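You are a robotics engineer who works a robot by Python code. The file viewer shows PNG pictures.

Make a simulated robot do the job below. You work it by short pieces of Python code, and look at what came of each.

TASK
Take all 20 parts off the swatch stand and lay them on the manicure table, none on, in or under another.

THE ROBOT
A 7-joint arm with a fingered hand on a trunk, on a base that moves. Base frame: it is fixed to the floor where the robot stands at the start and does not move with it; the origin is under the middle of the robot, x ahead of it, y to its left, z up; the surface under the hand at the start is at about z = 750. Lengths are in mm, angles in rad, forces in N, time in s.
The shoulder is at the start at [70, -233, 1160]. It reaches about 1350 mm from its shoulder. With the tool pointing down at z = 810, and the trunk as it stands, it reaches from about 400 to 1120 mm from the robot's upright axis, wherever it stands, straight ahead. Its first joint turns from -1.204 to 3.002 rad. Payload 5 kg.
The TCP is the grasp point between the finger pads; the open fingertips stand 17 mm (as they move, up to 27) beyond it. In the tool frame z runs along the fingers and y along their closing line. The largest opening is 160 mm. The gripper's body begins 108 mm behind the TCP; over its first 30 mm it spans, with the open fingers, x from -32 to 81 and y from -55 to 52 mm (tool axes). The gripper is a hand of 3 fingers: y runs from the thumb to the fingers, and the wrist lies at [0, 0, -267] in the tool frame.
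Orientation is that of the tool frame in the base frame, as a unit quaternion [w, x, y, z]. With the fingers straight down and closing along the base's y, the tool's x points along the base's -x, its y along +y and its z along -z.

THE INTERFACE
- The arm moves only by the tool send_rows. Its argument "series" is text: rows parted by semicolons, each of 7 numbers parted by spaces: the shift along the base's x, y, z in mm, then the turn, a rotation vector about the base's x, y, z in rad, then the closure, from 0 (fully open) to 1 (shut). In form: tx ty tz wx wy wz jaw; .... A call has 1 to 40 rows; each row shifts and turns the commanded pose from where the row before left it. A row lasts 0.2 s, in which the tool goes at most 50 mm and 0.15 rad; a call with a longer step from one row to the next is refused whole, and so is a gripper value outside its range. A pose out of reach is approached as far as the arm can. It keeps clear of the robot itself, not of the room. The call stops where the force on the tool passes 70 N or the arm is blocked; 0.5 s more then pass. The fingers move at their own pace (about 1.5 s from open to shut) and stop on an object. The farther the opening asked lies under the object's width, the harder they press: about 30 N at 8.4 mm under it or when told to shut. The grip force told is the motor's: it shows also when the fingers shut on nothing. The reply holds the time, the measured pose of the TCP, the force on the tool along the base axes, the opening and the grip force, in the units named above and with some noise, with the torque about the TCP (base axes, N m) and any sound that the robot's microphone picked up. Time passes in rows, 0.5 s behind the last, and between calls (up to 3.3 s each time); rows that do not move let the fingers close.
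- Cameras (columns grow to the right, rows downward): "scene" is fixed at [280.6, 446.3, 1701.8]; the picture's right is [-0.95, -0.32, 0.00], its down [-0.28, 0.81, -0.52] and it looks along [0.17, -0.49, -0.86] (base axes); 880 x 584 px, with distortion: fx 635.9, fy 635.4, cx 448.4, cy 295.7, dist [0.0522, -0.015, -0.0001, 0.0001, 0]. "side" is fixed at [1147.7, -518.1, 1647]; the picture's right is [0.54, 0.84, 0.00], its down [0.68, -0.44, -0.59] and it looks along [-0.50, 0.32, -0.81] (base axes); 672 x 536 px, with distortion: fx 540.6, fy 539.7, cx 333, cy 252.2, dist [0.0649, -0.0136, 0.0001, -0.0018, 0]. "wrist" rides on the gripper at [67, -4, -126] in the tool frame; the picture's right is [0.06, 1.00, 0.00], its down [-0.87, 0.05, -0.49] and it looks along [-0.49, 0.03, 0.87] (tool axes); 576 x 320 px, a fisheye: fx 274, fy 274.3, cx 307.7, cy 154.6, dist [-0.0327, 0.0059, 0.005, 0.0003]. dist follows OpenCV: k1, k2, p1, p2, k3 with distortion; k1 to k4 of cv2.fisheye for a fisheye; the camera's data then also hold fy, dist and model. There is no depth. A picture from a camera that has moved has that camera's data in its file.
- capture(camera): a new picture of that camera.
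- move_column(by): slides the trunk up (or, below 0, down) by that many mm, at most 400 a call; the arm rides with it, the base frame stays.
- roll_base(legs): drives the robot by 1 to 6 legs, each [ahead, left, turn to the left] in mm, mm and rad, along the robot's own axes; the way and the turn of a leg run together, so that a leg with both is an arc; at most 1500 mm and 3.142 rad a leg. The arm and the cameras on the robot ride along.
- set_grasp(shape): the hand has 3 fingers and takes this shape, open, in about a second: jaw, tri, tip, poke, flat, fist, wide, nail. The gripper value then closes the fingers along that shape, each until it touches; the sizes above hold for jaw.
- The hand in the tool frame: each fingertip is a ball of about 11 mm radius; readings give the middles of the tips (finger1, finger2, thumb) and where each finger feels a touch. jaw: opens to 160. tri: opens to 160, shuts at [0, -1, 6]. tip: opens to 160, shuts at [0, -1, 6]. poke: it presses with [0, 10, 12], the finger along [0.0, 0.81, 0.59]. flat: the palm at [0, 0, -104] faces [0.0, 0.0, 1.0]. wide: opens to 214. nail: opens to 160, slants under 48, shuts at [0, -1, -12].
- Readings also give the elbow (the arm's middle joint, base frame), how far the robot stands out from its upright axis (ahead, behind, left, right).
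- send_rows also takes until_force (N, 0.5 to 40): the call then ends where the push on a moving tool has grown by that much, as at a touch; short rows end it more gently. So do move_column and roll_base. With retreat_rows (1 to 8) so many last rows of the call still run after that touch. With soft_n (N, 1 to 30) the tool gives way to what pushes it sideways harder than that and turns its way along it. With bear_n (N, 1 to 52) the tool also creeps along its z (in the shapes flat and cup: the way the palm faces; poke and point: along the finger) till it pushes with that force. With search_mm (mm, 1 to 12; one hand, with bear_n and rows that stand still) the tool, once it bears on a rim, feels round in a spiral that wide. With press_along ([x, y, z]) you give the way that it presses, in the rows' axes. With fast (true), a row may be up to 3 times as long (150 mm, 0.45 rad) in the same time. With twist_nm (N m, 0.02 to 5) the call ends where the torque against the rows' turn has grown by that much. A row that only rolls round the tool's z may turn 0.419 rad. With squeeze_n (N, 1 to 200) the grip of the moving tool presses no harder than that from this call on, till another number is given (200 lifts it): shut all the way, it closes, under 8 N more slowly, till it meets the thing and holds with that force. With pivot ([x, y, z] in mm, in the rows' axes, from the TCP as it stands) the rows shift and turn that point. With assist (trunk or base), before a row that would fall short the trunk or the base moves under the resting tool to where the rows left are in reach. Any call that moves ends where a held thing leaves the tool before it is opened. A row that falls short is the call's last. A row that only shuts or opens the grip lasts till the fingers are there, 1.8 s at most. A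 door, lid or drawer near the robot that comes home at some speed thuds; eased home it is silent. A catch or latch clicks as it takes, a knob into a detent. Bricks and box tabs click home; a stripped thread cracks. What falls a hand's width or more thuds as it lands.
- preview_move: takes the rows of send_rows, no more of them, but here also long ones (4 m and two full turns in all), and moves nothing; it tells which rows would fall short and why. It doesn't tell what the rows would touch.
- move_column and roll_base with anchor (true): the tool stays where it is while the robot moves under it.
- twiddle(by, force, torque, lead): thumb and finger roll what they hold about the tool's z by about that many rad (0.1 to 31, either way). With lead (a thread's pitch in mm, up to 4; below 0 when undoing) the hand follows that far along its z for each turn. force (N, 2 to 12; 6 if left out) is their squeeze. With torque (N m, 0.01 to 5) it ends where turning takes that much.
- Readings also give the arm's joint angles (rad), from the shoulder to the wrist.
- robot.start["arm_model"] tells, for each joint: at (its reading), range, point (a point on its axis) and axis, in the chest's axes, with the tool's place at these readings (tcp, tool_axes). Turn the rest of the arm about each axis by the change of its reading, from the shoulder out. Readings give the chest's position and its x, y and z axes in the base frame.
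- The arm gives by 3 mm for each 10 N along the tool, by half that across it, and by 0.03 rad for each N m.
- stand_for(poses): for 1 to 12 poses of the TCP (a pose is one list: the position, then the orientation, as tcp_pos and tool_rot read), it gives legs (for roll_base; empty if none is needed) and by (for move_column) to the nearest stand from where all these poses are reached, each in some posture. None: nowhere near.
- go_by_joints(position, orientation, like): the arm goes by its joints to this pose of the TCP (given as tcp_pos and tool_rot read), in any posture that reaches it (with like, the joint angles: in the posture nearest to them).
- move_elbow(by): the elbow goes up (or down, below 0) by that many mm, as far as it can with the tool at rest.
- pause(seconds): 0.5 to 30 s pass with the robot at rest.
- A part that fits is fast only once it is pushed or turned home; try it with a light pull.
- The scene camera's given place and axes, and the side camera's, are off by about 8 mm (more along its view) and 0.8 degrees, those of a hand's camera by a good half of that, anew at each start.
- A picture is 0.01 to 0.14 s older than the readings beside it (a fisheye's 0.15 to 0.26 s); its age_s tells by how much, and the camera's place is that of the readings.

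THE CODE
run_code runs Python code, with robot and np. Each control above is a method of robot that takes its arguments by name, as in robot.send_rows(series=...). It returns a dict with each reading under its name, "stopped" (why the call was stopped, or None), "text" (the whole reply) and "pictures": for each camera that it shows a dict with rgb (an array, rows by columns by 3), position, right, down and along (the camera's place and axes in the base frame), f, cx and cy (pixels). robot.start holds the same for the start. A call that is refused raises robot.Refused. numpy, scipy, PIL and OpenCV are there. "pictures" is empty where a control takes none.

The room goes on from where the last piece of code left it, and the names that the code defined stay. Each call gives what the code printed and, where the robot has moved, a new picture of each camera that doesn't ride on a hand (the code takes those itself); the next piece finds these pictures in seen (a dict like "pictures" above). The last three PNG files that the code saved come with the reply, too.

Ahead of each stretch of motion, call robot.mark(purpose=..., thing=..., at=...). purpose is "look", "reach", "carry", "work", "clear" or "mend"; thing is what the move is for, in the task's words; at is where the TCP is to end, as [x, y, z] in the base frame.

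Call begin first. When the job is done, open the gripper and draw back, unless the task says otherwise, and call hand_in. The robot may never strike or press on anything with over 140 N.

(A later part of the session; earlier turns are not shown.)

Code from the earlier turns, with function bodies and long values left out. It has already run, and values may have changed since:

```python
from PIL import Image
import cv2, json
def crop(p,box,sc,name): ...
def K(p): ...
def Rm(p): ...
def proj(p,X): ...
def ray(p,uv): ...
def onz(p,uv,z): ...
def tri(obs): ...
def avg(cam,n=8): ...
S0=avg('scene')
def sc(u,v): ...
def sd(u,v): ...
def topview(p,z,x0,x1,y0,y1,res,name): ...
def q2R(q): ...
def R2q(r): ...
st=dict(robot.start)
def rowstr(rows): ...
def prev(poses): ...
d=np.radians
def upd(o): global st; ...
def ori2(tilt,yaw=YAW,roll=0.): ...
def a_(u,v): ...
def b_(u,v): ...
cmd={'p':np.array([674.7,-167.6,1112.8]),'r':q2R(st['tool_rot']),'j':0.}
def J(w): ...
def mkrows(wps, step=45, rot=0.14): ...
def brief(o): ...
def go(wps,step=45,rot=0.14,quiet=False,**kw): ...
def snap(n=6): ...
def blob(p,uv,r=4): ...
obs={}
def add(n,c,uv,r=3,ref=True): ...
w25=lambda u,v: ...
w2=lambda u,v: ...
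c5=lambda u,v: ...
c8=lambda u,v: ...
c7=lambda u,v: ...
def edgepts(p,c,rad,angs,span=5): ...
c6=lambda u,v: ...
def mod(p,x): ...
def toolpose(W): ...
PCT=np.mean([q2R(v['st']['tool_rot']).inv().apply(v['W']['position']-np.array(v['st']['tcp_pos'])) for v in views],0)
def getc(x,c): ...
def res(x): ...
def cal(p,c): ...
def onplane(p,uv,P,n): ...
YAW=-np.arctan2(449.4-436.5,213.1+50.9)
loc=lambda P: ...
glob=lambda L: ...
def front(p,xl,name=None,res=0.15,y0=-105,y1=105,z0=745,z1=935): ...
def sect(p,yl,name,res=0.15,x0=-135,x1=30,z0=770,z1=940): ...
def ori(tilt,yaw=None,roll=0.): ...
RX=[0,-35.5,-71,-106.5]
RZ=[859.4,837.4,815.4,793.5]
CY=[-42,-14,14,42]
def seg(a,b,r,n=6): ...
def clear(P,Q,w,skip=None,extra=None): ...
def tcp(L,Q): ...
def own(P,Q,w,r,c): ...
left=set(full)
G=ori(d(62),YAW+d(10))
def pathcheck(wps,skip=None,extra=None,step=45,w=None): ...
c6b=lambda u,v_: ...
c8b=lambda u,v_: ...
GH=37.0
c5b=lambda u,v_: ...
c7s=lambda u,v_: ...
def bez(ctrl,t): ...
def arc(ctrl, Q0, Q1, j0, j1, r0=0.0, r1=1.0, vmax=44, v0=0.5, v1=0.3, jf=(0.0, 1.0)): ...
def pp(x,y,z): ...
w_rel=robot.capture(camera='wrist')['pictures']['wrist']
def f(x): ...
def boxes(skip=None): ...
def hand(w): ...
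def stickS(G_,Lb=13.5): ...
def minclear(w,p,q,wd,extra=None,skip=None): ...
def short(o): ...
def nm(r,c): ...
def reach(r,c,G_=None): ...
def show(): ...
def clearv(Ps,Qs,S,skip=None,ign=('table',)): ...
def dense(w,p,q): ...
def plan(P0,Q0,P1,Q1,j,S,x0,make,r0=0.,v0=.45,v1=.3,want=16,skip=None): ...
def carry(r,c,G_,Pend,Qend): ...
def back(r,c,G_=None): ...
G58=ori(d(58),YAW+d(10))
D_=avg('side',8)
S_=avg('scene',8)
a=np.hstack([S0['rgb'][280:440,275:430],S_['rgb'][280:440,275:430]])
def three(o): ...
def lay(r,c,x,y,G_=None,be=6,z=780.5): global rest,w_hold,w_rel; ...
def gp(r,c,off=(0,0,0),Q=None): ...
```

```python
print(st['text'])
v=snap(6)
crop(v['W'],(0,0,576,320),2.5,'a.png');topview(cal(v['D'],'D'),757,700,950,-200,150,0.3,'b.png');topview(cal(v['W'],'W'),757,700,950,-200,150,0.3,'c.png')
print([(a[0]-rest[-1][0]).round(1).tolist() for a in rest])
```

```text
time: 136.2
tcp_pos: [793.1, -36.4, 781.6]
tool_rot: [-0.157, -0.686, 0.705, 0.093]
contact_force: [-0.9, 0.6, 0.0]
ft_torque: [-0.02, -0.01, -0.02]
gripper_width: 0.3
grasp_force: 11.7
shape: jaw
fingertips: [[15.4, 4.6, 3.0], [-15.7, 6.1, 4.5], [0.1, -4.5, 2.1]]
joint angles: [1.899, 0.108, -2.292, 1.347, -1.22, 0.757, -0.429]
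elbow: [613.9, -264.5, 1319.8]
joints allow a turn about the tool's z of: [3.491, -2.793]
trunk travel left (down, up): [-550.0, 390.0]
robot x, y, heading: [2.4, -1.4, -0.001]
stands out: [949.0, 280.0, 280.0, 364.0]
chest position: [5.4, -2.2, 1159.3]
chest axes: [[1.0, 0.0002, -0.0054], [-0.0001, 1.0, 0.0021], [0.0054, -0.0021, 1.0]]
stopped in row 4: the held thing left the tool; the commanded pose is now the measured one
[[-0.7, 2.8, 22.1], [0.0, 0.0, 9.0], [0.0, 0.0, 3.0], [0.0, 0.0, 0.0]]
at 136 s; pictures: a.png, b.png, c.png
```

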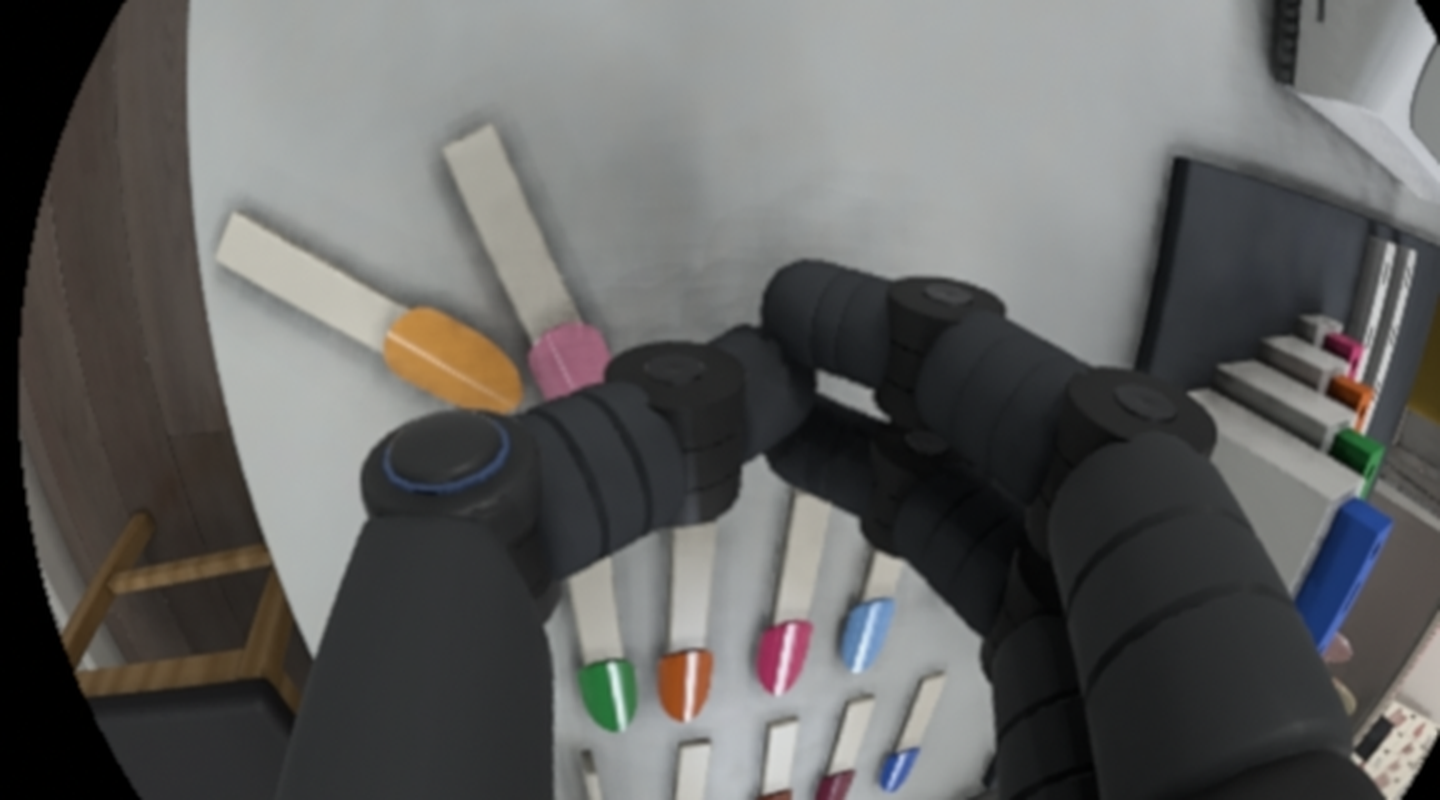

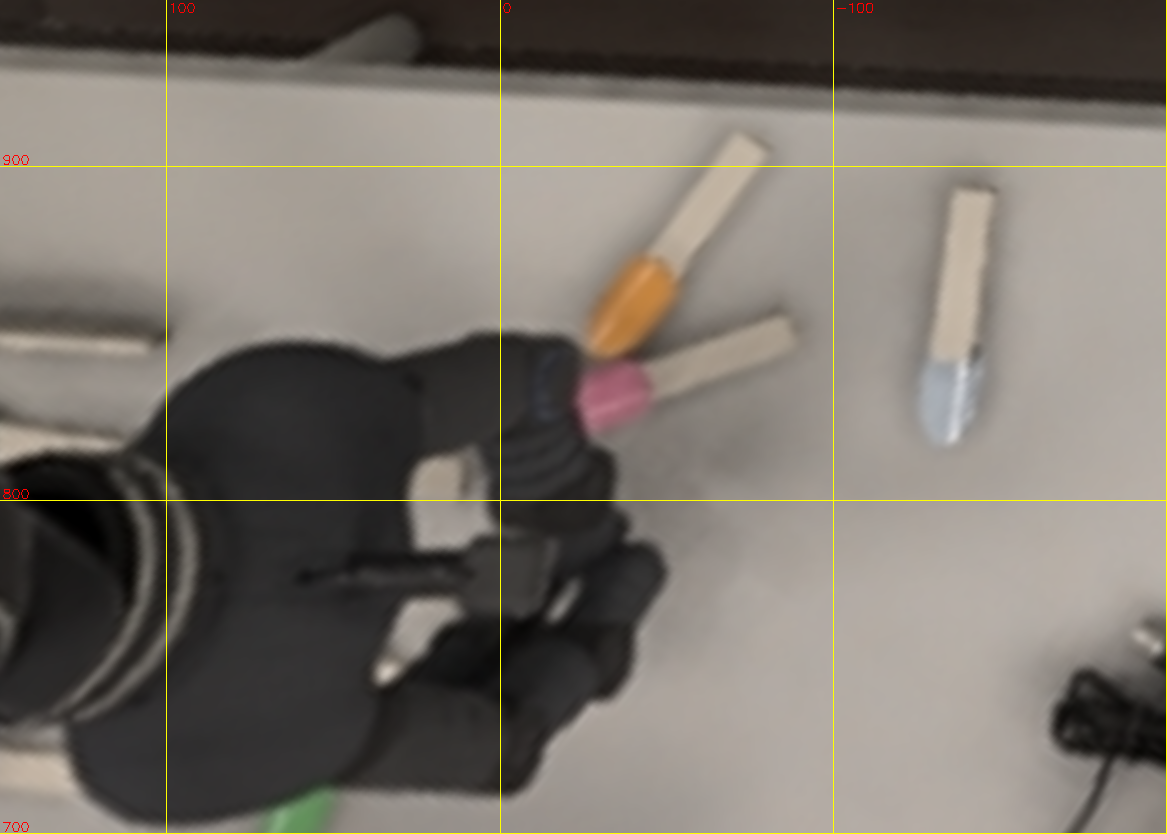

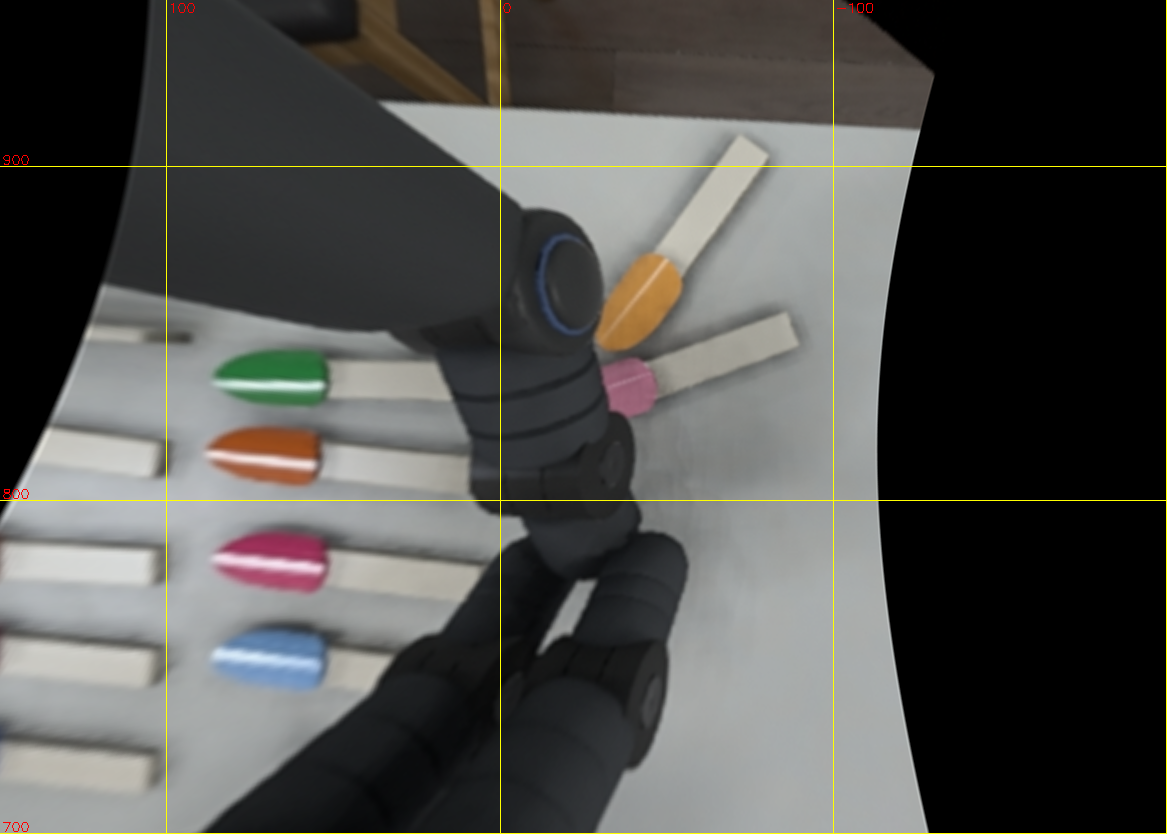

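```python
Wv=v['W'];Rt=q2R(st['tool_rot'])
cmd['p']=(np.array(st['tcp_pos'])+Wv['position']-Rt.apply(PCT))/2;print(cmd['p'],(Rt*cmd['r'].inv()).as_rotvec().round(3).tolist());cmd['r']=Rt
w=back(1,3);w=[(a[0],a[1],1.0 if i==0 else J(14),49) for i,a in enumerate(w)]
print(minclear(w,cmd['p'],cmd['r'],14,None,(1,3)))
robot.mark(purpose='reach',thing=nm(1,3),at=w[-1][0].tolist())
rest=w[-3:]
o=go(w[:-3])
v=snap(6)
Rt=q2R(st['tool_rot']);print(v['W']['position']-Rt.apply(PCT)-cmd['p'])
Wq=cal(v['W'],'W');im=Wq['rgb'].copy();im=cv2.resize(im[0:210,200:450],None,fx=5,fy=5,interpolation=cv2.INTER_CUBIC)
for L in [(0,-14,859.4),(0,14,859.4),(-35.5,-14,837.4),(-35.5,14,837.4),(-35.5,42,837.4),(-39.3,42,899),(-71,42,815.4)]:
    u=(proj(Wq,glob(L))[0]+.5-[200,0])*5;cv2.circle(im,(int(u[0]),int(u[1])),4,(255,255,0),-1)
Image.fromarray(im).save('a.png');topview(cal(v['S'],'S'),757,750,950,-180,50,0.22,'b.png');topview(cal(v['D'],'D'),757,750,950,-180,50,0.22,'c.png')
```

```text
[793.3 -36.5 781.7] [0.005, 0.004, 0.002]
   plan rows 10 len 290 min clear 7.6 lack 0.0 top 901
(3.5, 's23')
stopped:None | tcp_pos:[586.9, 91.4, 889.6] | contact_force:[0.2, 0.4, 0.2] | gripper_width:13.6 | grasp_force:0.0 | fingertips:[[15.0, 17.8, 5.7], [-15.5, 16.8, 6.1], [-0.3, -19.0, 4.8]] | joint angles:[1.557, 0.82, -1.801, 2.173, -0.356, 0.236, -0.304]
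    ["joints allow a turn about the tool's z of: [3.316, -2.793]"]
   err [ 0.4  0.6 -1.1] [0.003, 0.0, -0.002]
[-0.3 -1.8  0.6]
at 139 s; pictures: scene, side, a.png, b.png, c.png
```

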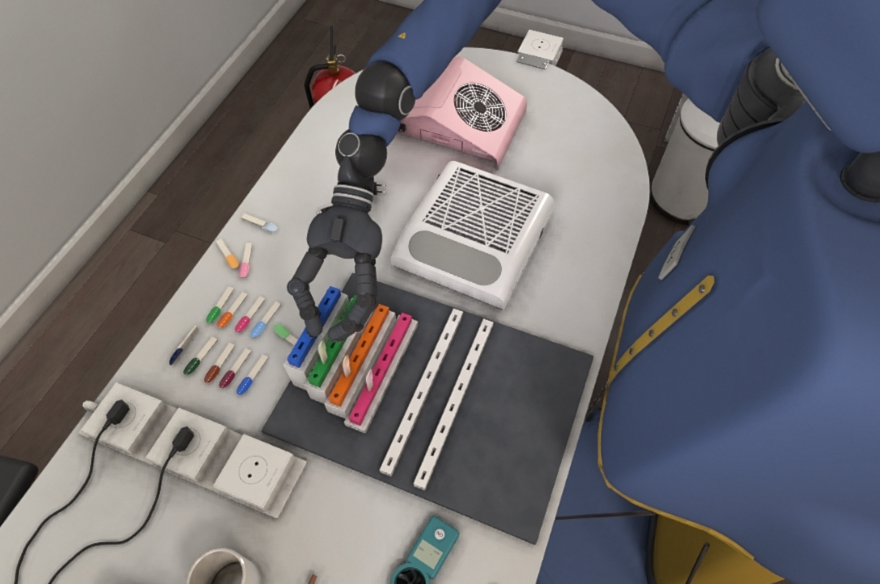

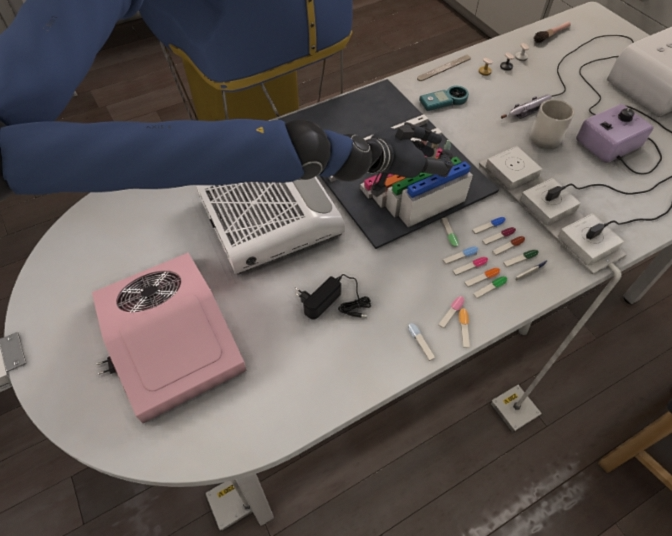

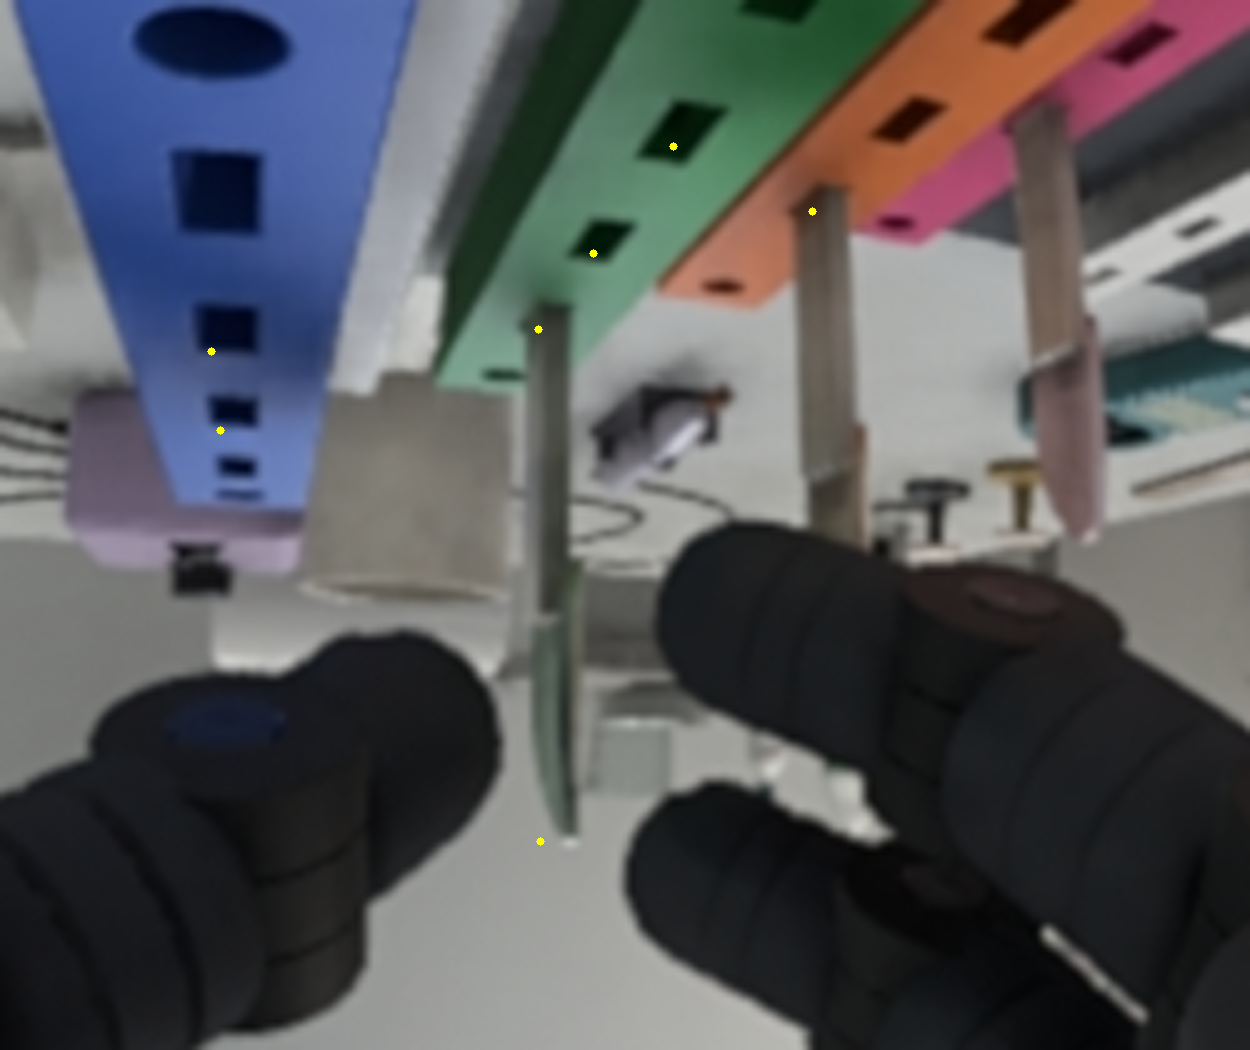

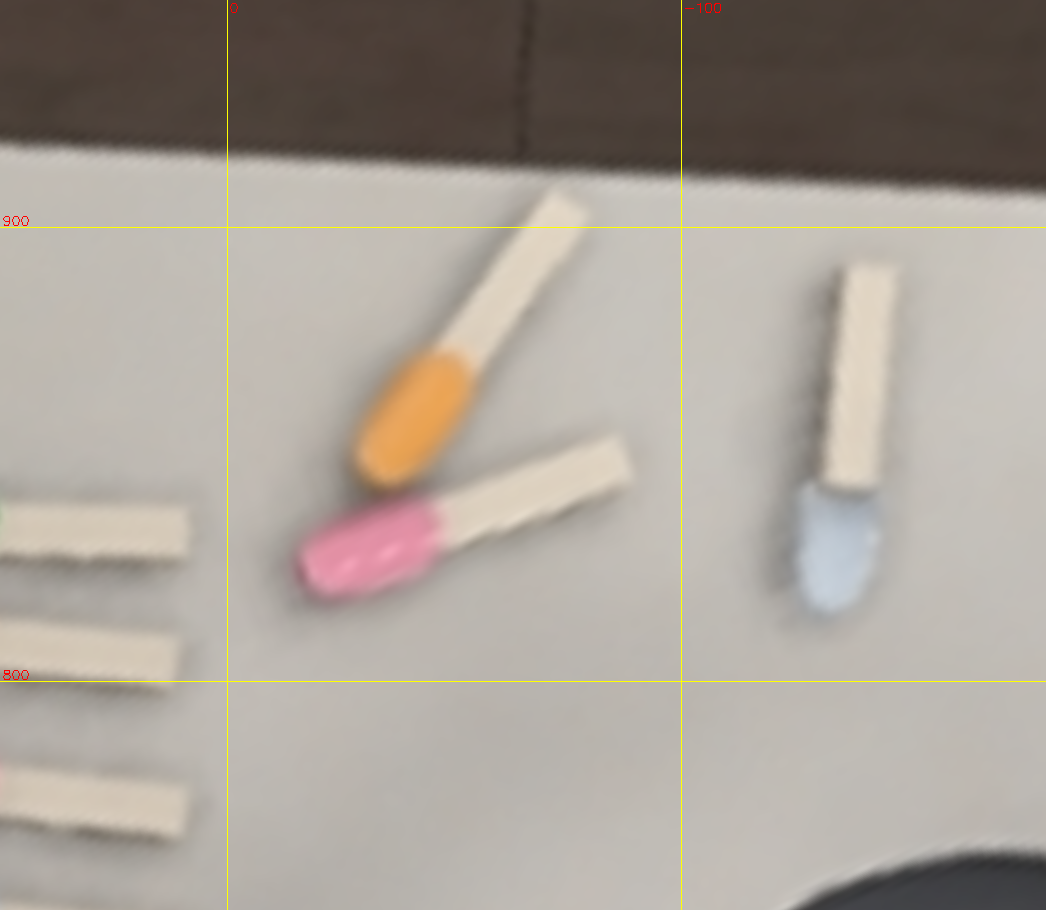

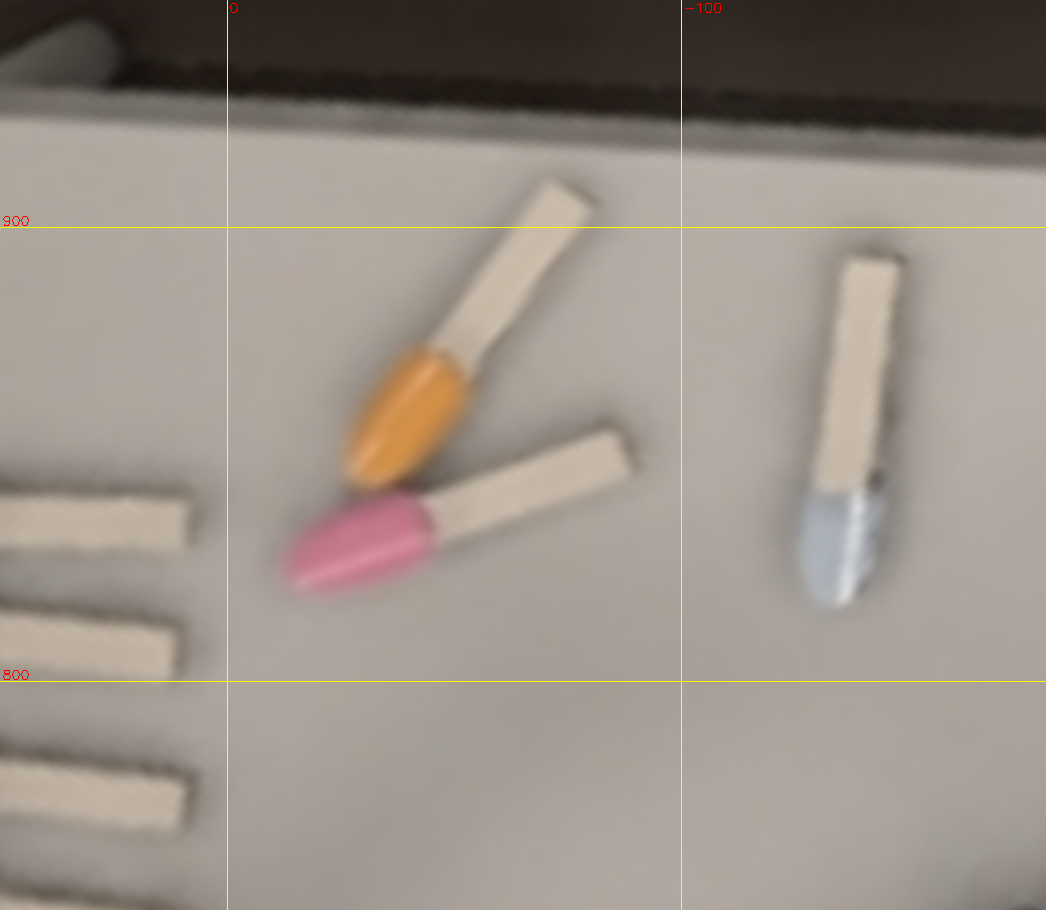

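```python
def lay(r,c,x,y,G_=None,be=12,z=782.):
    G_=G if G_ is None else G_
    Qe=ori(d(-be),YAW,d(20));Pe=pp(x,y,z)
    left.discard((r,c));w,m=carry(r,c,G_,Pe,Qe);assert m>3
    t=prev([(a[0],a[1]) for a in w])['text'];assert t.startswith('every'),t
    o=go([(cmd['p'],G_,1.0)],squeeze_n=8,quiet=True);short(o)
    assert o['stopped'] is None and three(o)
    robot.mark(purpose='carry',thing=nm(r,c),at=Pe.tolist())
    global w_hold,w_rel
    o=go(w,quiet=True);short(o);assert o['stopped'] is None and three(o)
    w_hold=robot.capture(camera='wrist')['pictures']['wrist']
    robot.mark(purpose='clear',thing=nm(r,c),at=Pe.tolist())
    o=go([(cmd['p'],Qe,J(14))],quiet=True);short(o)
    w_rel=robot.capture(camera='wrist')['pictures']['wrist']
o=go(rest,quiet=True);short(o)
lay(1,3,165,-104)
reach(2,3,G58)
v=show()
```

```text
None err [-1.5 -0.6 -1.5] F [-0.4, 0.2, 0.8] w 13.6 0.1 None []
   plan rows 10 len 302 min clear 15.6 lack 0.0 top 934
   None err [-1.2 -0.7 -1.4] F [1.6, -0.6, -0.4] w 0.5 8.0 [[14.9, 2.0, 9.3], [-13.9, 2.5, 3.3], [0.1, -3.6, 7.1]] []
   None err [-0.6 -0.4 -1.5] F [-0.2, 0.2, -0.2] w 0.0 8.0 None []
Traceback (most recent call last):
  File "code34", line 17, in <module>
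    lay(1,3,165,-104)
    ~~~^^^^^^^^^^^^^^
  File "code34", line 11, in lay
    o=go(w,quiet=True);short(o);assert o['stopped'] is None and three(o)
                                       ^^^^^^^^^^^^^^^^^^^^^^^^^^^^^^^^^
AssertionError
at 145 s; pictures: scene, side
```

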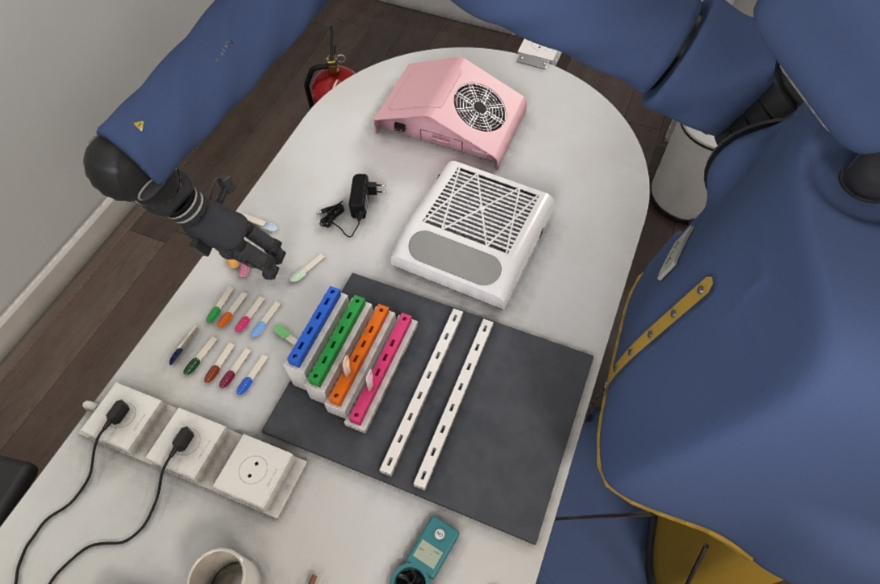

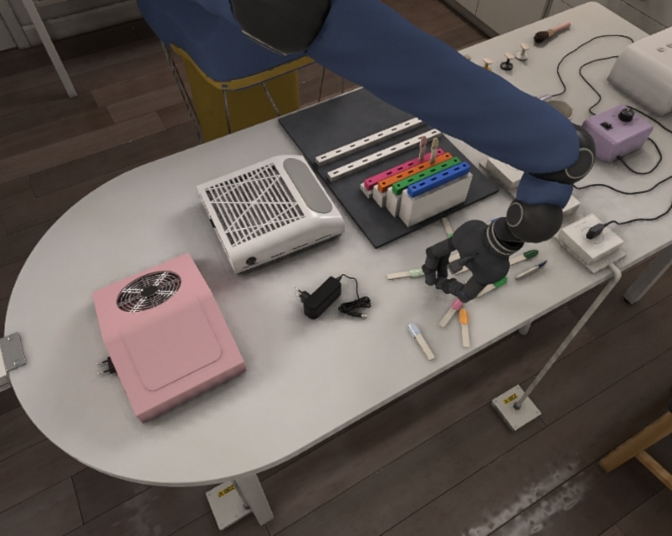

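```python
print(st['text'])
v=snap(6)
def topl(p,z,x0,x1,y0,y1,res,name,grid=50):
    xs_=np.arange(x1,x0,-res);ys=np.arange(y1,y0,-res);Y,X=np.meshgrid(ys,xs_)
    uv=proj(p,glob(np.c_[X.ravel(),Y.ravel(),np.full(X.size,z)])).reshape(X.shape+(2,)).astype(np.float32)
    im=cv2.remap(p['rgb'],uv[...,0],uv[...,1],cv2.INTER_CUBIC)
    for x in range(int(np.ceil(x0/grid))*grid,x1,grid):
        r=int((x1-x)/res);cv2.line(im,(0,r),(im.shape[1],r),(255,255,0),1);cv2.putText(im,str(x),(2,r-2),0,0.45,(255,0,0),1)
    for y in range(int(np.ceil(y0/grid))*grid,y1,grid):
        c=int((y1-y)/res);cv2.line(im,(c,0),(c,im.shape[0]),(255,255,0),1);cv2.putText(im,str(y),(c+2,12),0,0.45,(255,0,0),1)
    Image.fromarray(im).save(name)
crop(v['W'],(0,0,576,320),2.5,'a.png');topl(cal(v['S'],'S'),756,0,320,-520,180,0.5,'b.png');topl(cal(v['W'],'W'),756,0,320,-230,100,0.35,'c.png')
```

```text
time: 144.6
tcp_pos: [781.9, -39.9, 780.5]
tool_rot: [-0.193, -0.689, 0.697, 0.055]
contact_force: [-0.2, 0.2, -0.2]
ft_torque: [-0.03, 0.0, -0.02]
gripper_width: 0.0
grasp_force: 8.0
shape: jaw
fingertips: [[13.9, 6.1, 5.7], [-15.0, 6.4, 6.2], [0.1, -6.9, 3.0]]
joint angles: [1.883, 0.061, -2.295, 1.34, -1.307, 0.716, -0.454]
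elbow: [613.5, -239.1, 1314.0]
joints allow a turn about the tool's z of: [3.491, -2.618]
trunk travel left (down, up): [-559.0, 381.0]
robot x, y, heading: [2.4, -1.4, -0.001]
stands out: [936.0, 280.0, 280.0, 336.0]
chest position: [5.3, -2.1, 1168.9]
chest axes: [[1.0, 0.0003, -0.0055], [-0.0002, 1.0, 0.0017], [0.0055, -0.0017, 1.0]]
at 145 s; pictures: a.png, b.png, c.png
```

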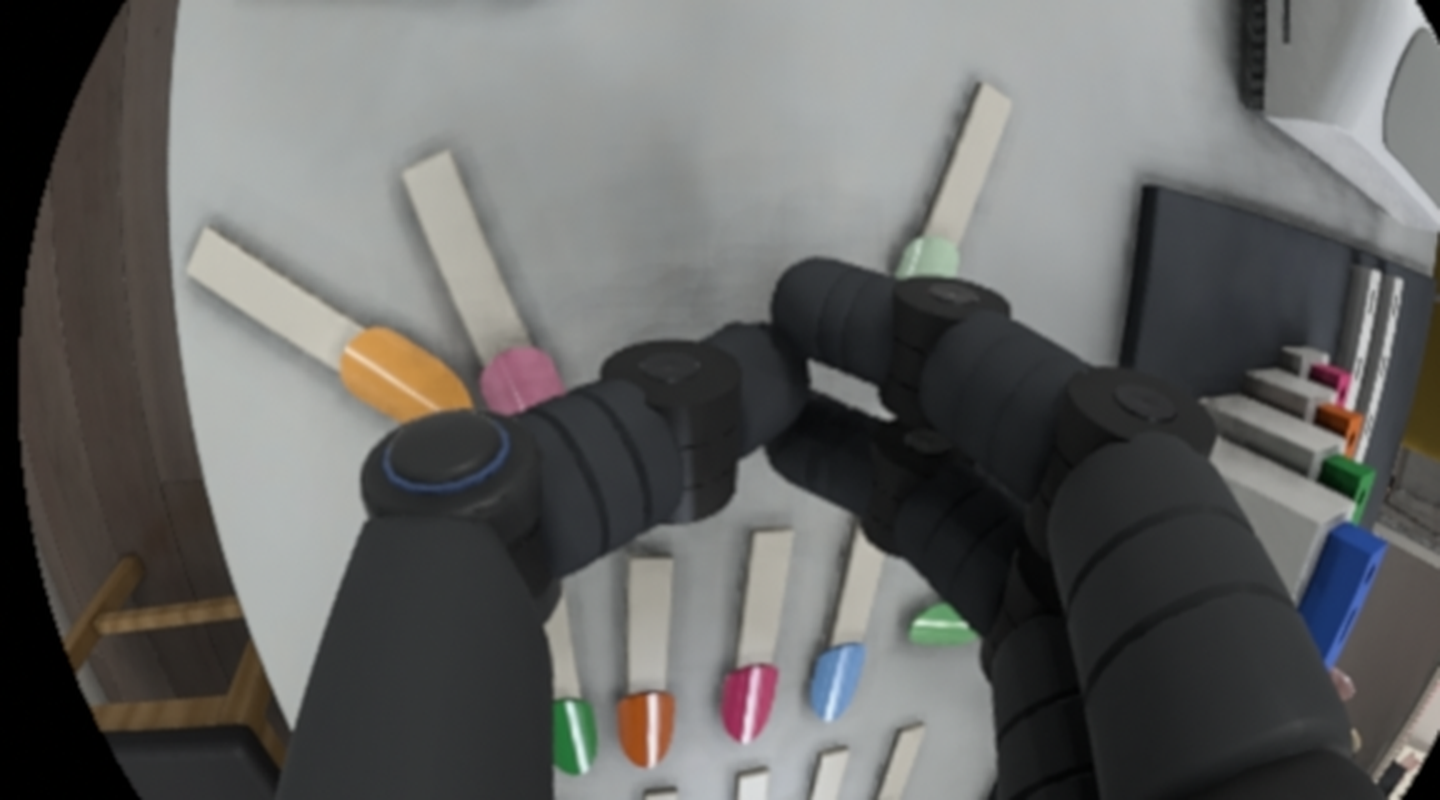

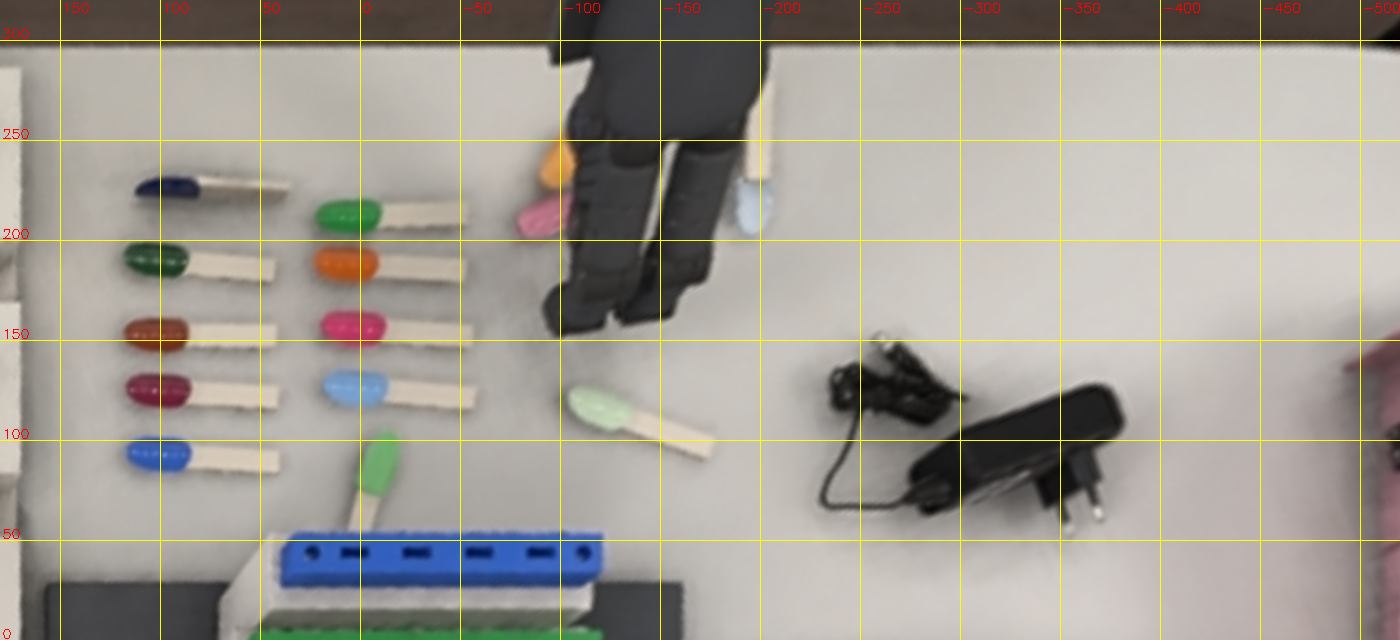

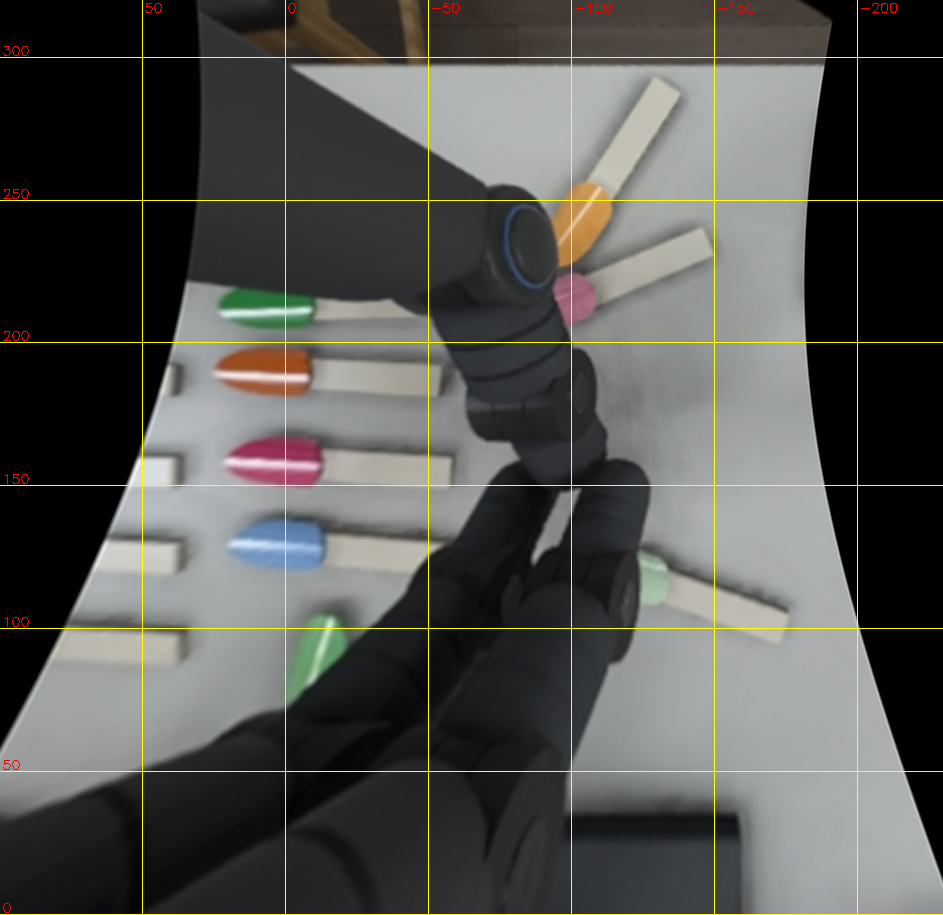

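```python
cmd['p']=cmd['p']+np.array([0,-1.2,-0.5])
def gp(r,c,off=(0,0,0),Q=None): return tcp(np.array([RX[r]-2.5,CY[c]+.3,RZ[r]+GH])+off,G if Q is None else Q)
def lay(r,c,x,y,G_,be=10,z=779.):
    Qe=ori(d(-be),YAW,d(20));Pe=pp(x,y,z)
    left.discard((r,c));w,m=carry(r,c,G_,Pe,Qe);assert m>3
    t=prev([(a[0],a[1]) for a in w])['text'];assert t.startswith('every'),t
    o=go([(cmd['p'],G_,1.0)],squeeze_n=5,quiet=True);short(o)
    assert o['stopped'] is None and three(o)
    robot.mark(purpose='carry',thing=nm(r,c),at=Pe.tolist())
    global w_hold,w_rel
    w_hold=robot.capture(camera='wrist')['pictures']['wrist']
    o=go(w+[(Pe,Qe,J(14))],quiet=True);short(o);assert o['stopped'] is None
    w_rel=robot.capture(camera='wrist')['pictures']['wrist']
w=back(2,3,G58);w=[(a[0],a[1],1.0 if i==0 else J(14),49) for i,a in enumerate(w)]
print(minclear(w,cmd['p'],cmd['r'],14,None,(2,3)))
robot.mark(purpose='reach',thing=nm(2,3),at=w[-1][0].tolist())
o=go(w,quiet=True);short(o)
lay(2,3,164,-106,G58)
v=show()
```

```text
plan rows 11 len 320 min clear 6.6 lack 0.0 top 900
(3.1, 's33')
   None err [-0.5 -0.  -0.7] F [0.1, 0.1, 0.6] w 13.3 0.1 None []
   plan rows 10 len 340 min clear 13.2 lack 0.0 top 933
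   None err [-0.4 -0.  -0.8] F [-0.3, 0.1, 0.7] w 0.0 5.0 [[14.6, 3.4, 7.2], [-12.5, 4.6, 3.1], [-0.2, -2.2, 7.0]] []
   None err [-0.4  1.3 -1. ] F [-0.5, -0.8, 0.1] w 13.0 0.0 None []
at 154 s; pictures: scene, side, a.png, b.png, c.png
```

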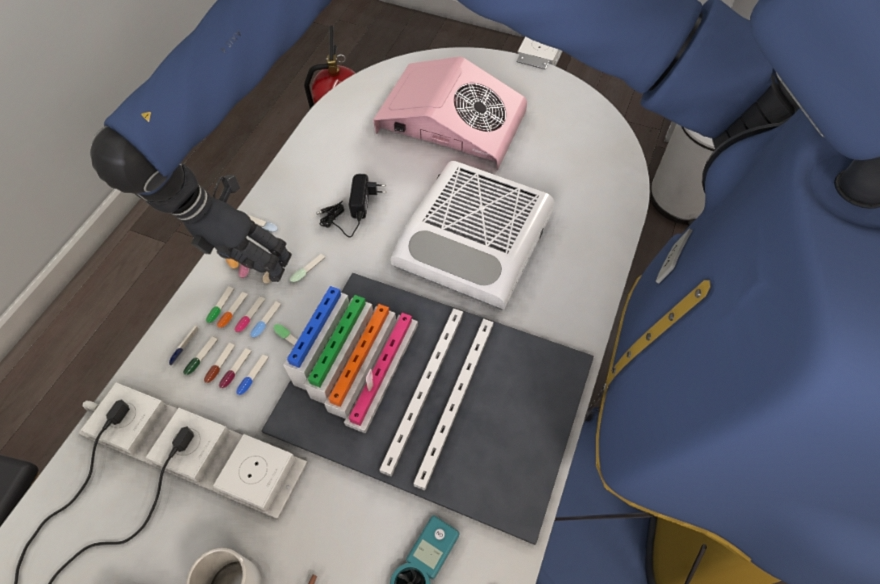

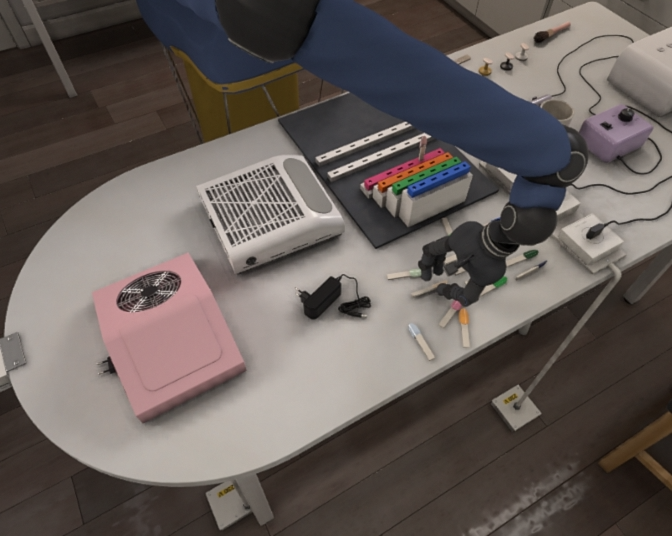

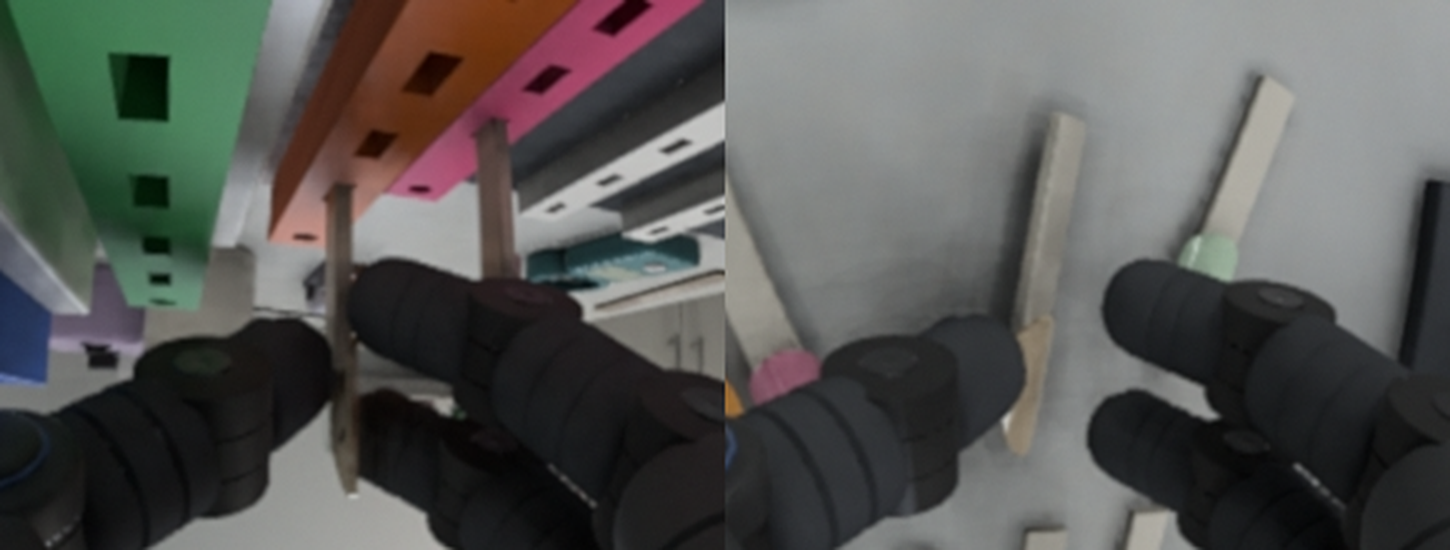

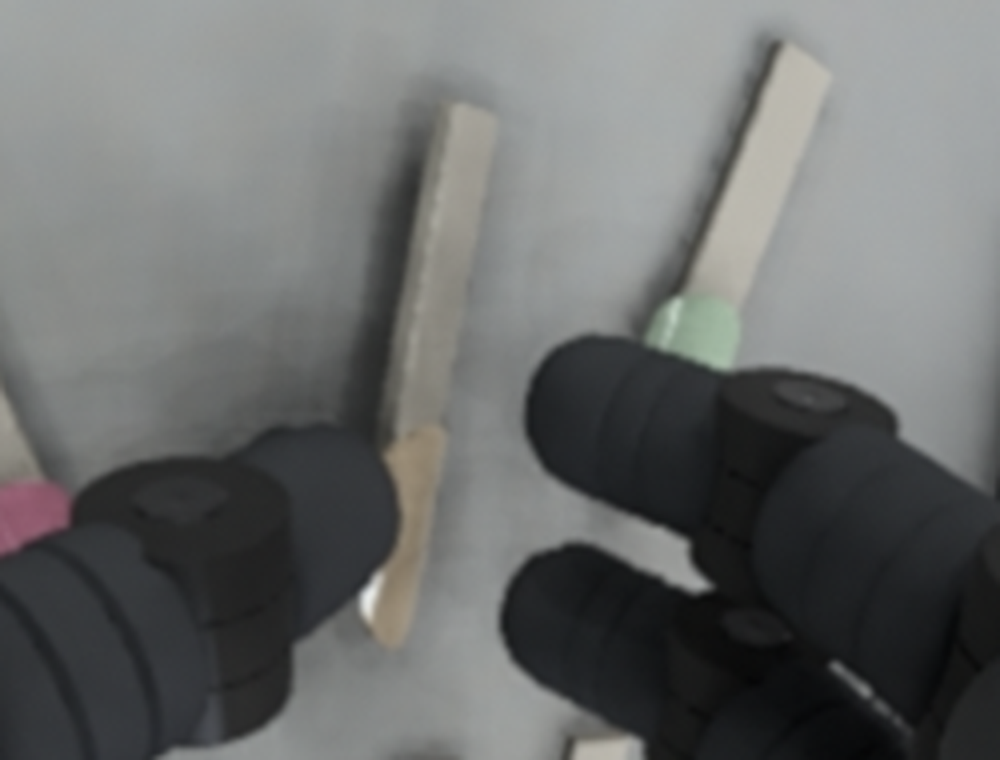

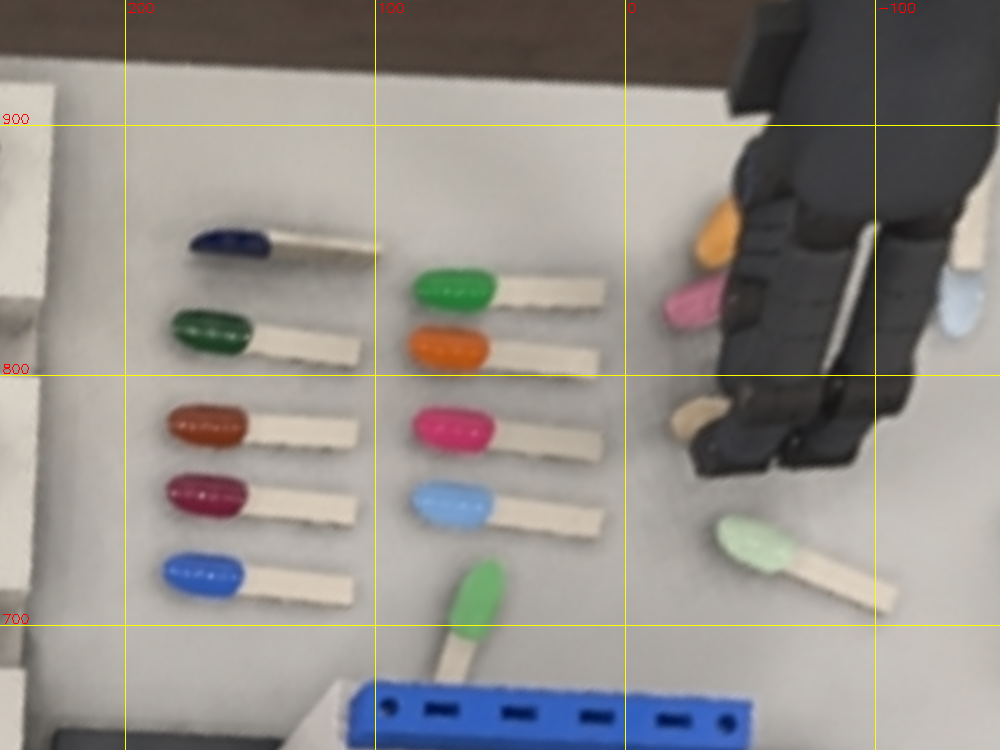

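```python
reach(3,3,G58)
lay(3,3,64,-122,G58)
v=show()
```

```text
plan rows 11 len 364 min clear 6.6 lack 0.0 top 897
   (5.7, 'bar1')
   None err [-2.5  0.2  0.9] F [-0.3, 0.0, -0.3] w 13.3 0.1 None []
   plan rows 10 len 334 min clear 14.6 lack 0.0 top 930
   None err [-2.2  0.2  1.1] F [-0.2, 0.2, 0.4] w 0.3 5.9 [[12.9, 2.0, 7.9], [-12.6, 1.9, 3.0], [0.4, -3.0, 7.0]] []
   None err [-0.9  0.8  0.3] F [-0.6, -0.3, 0.0] w 13.8 0.1 None []
at 163 s; pictures: scene, side, a.png, b.png, c.png
```

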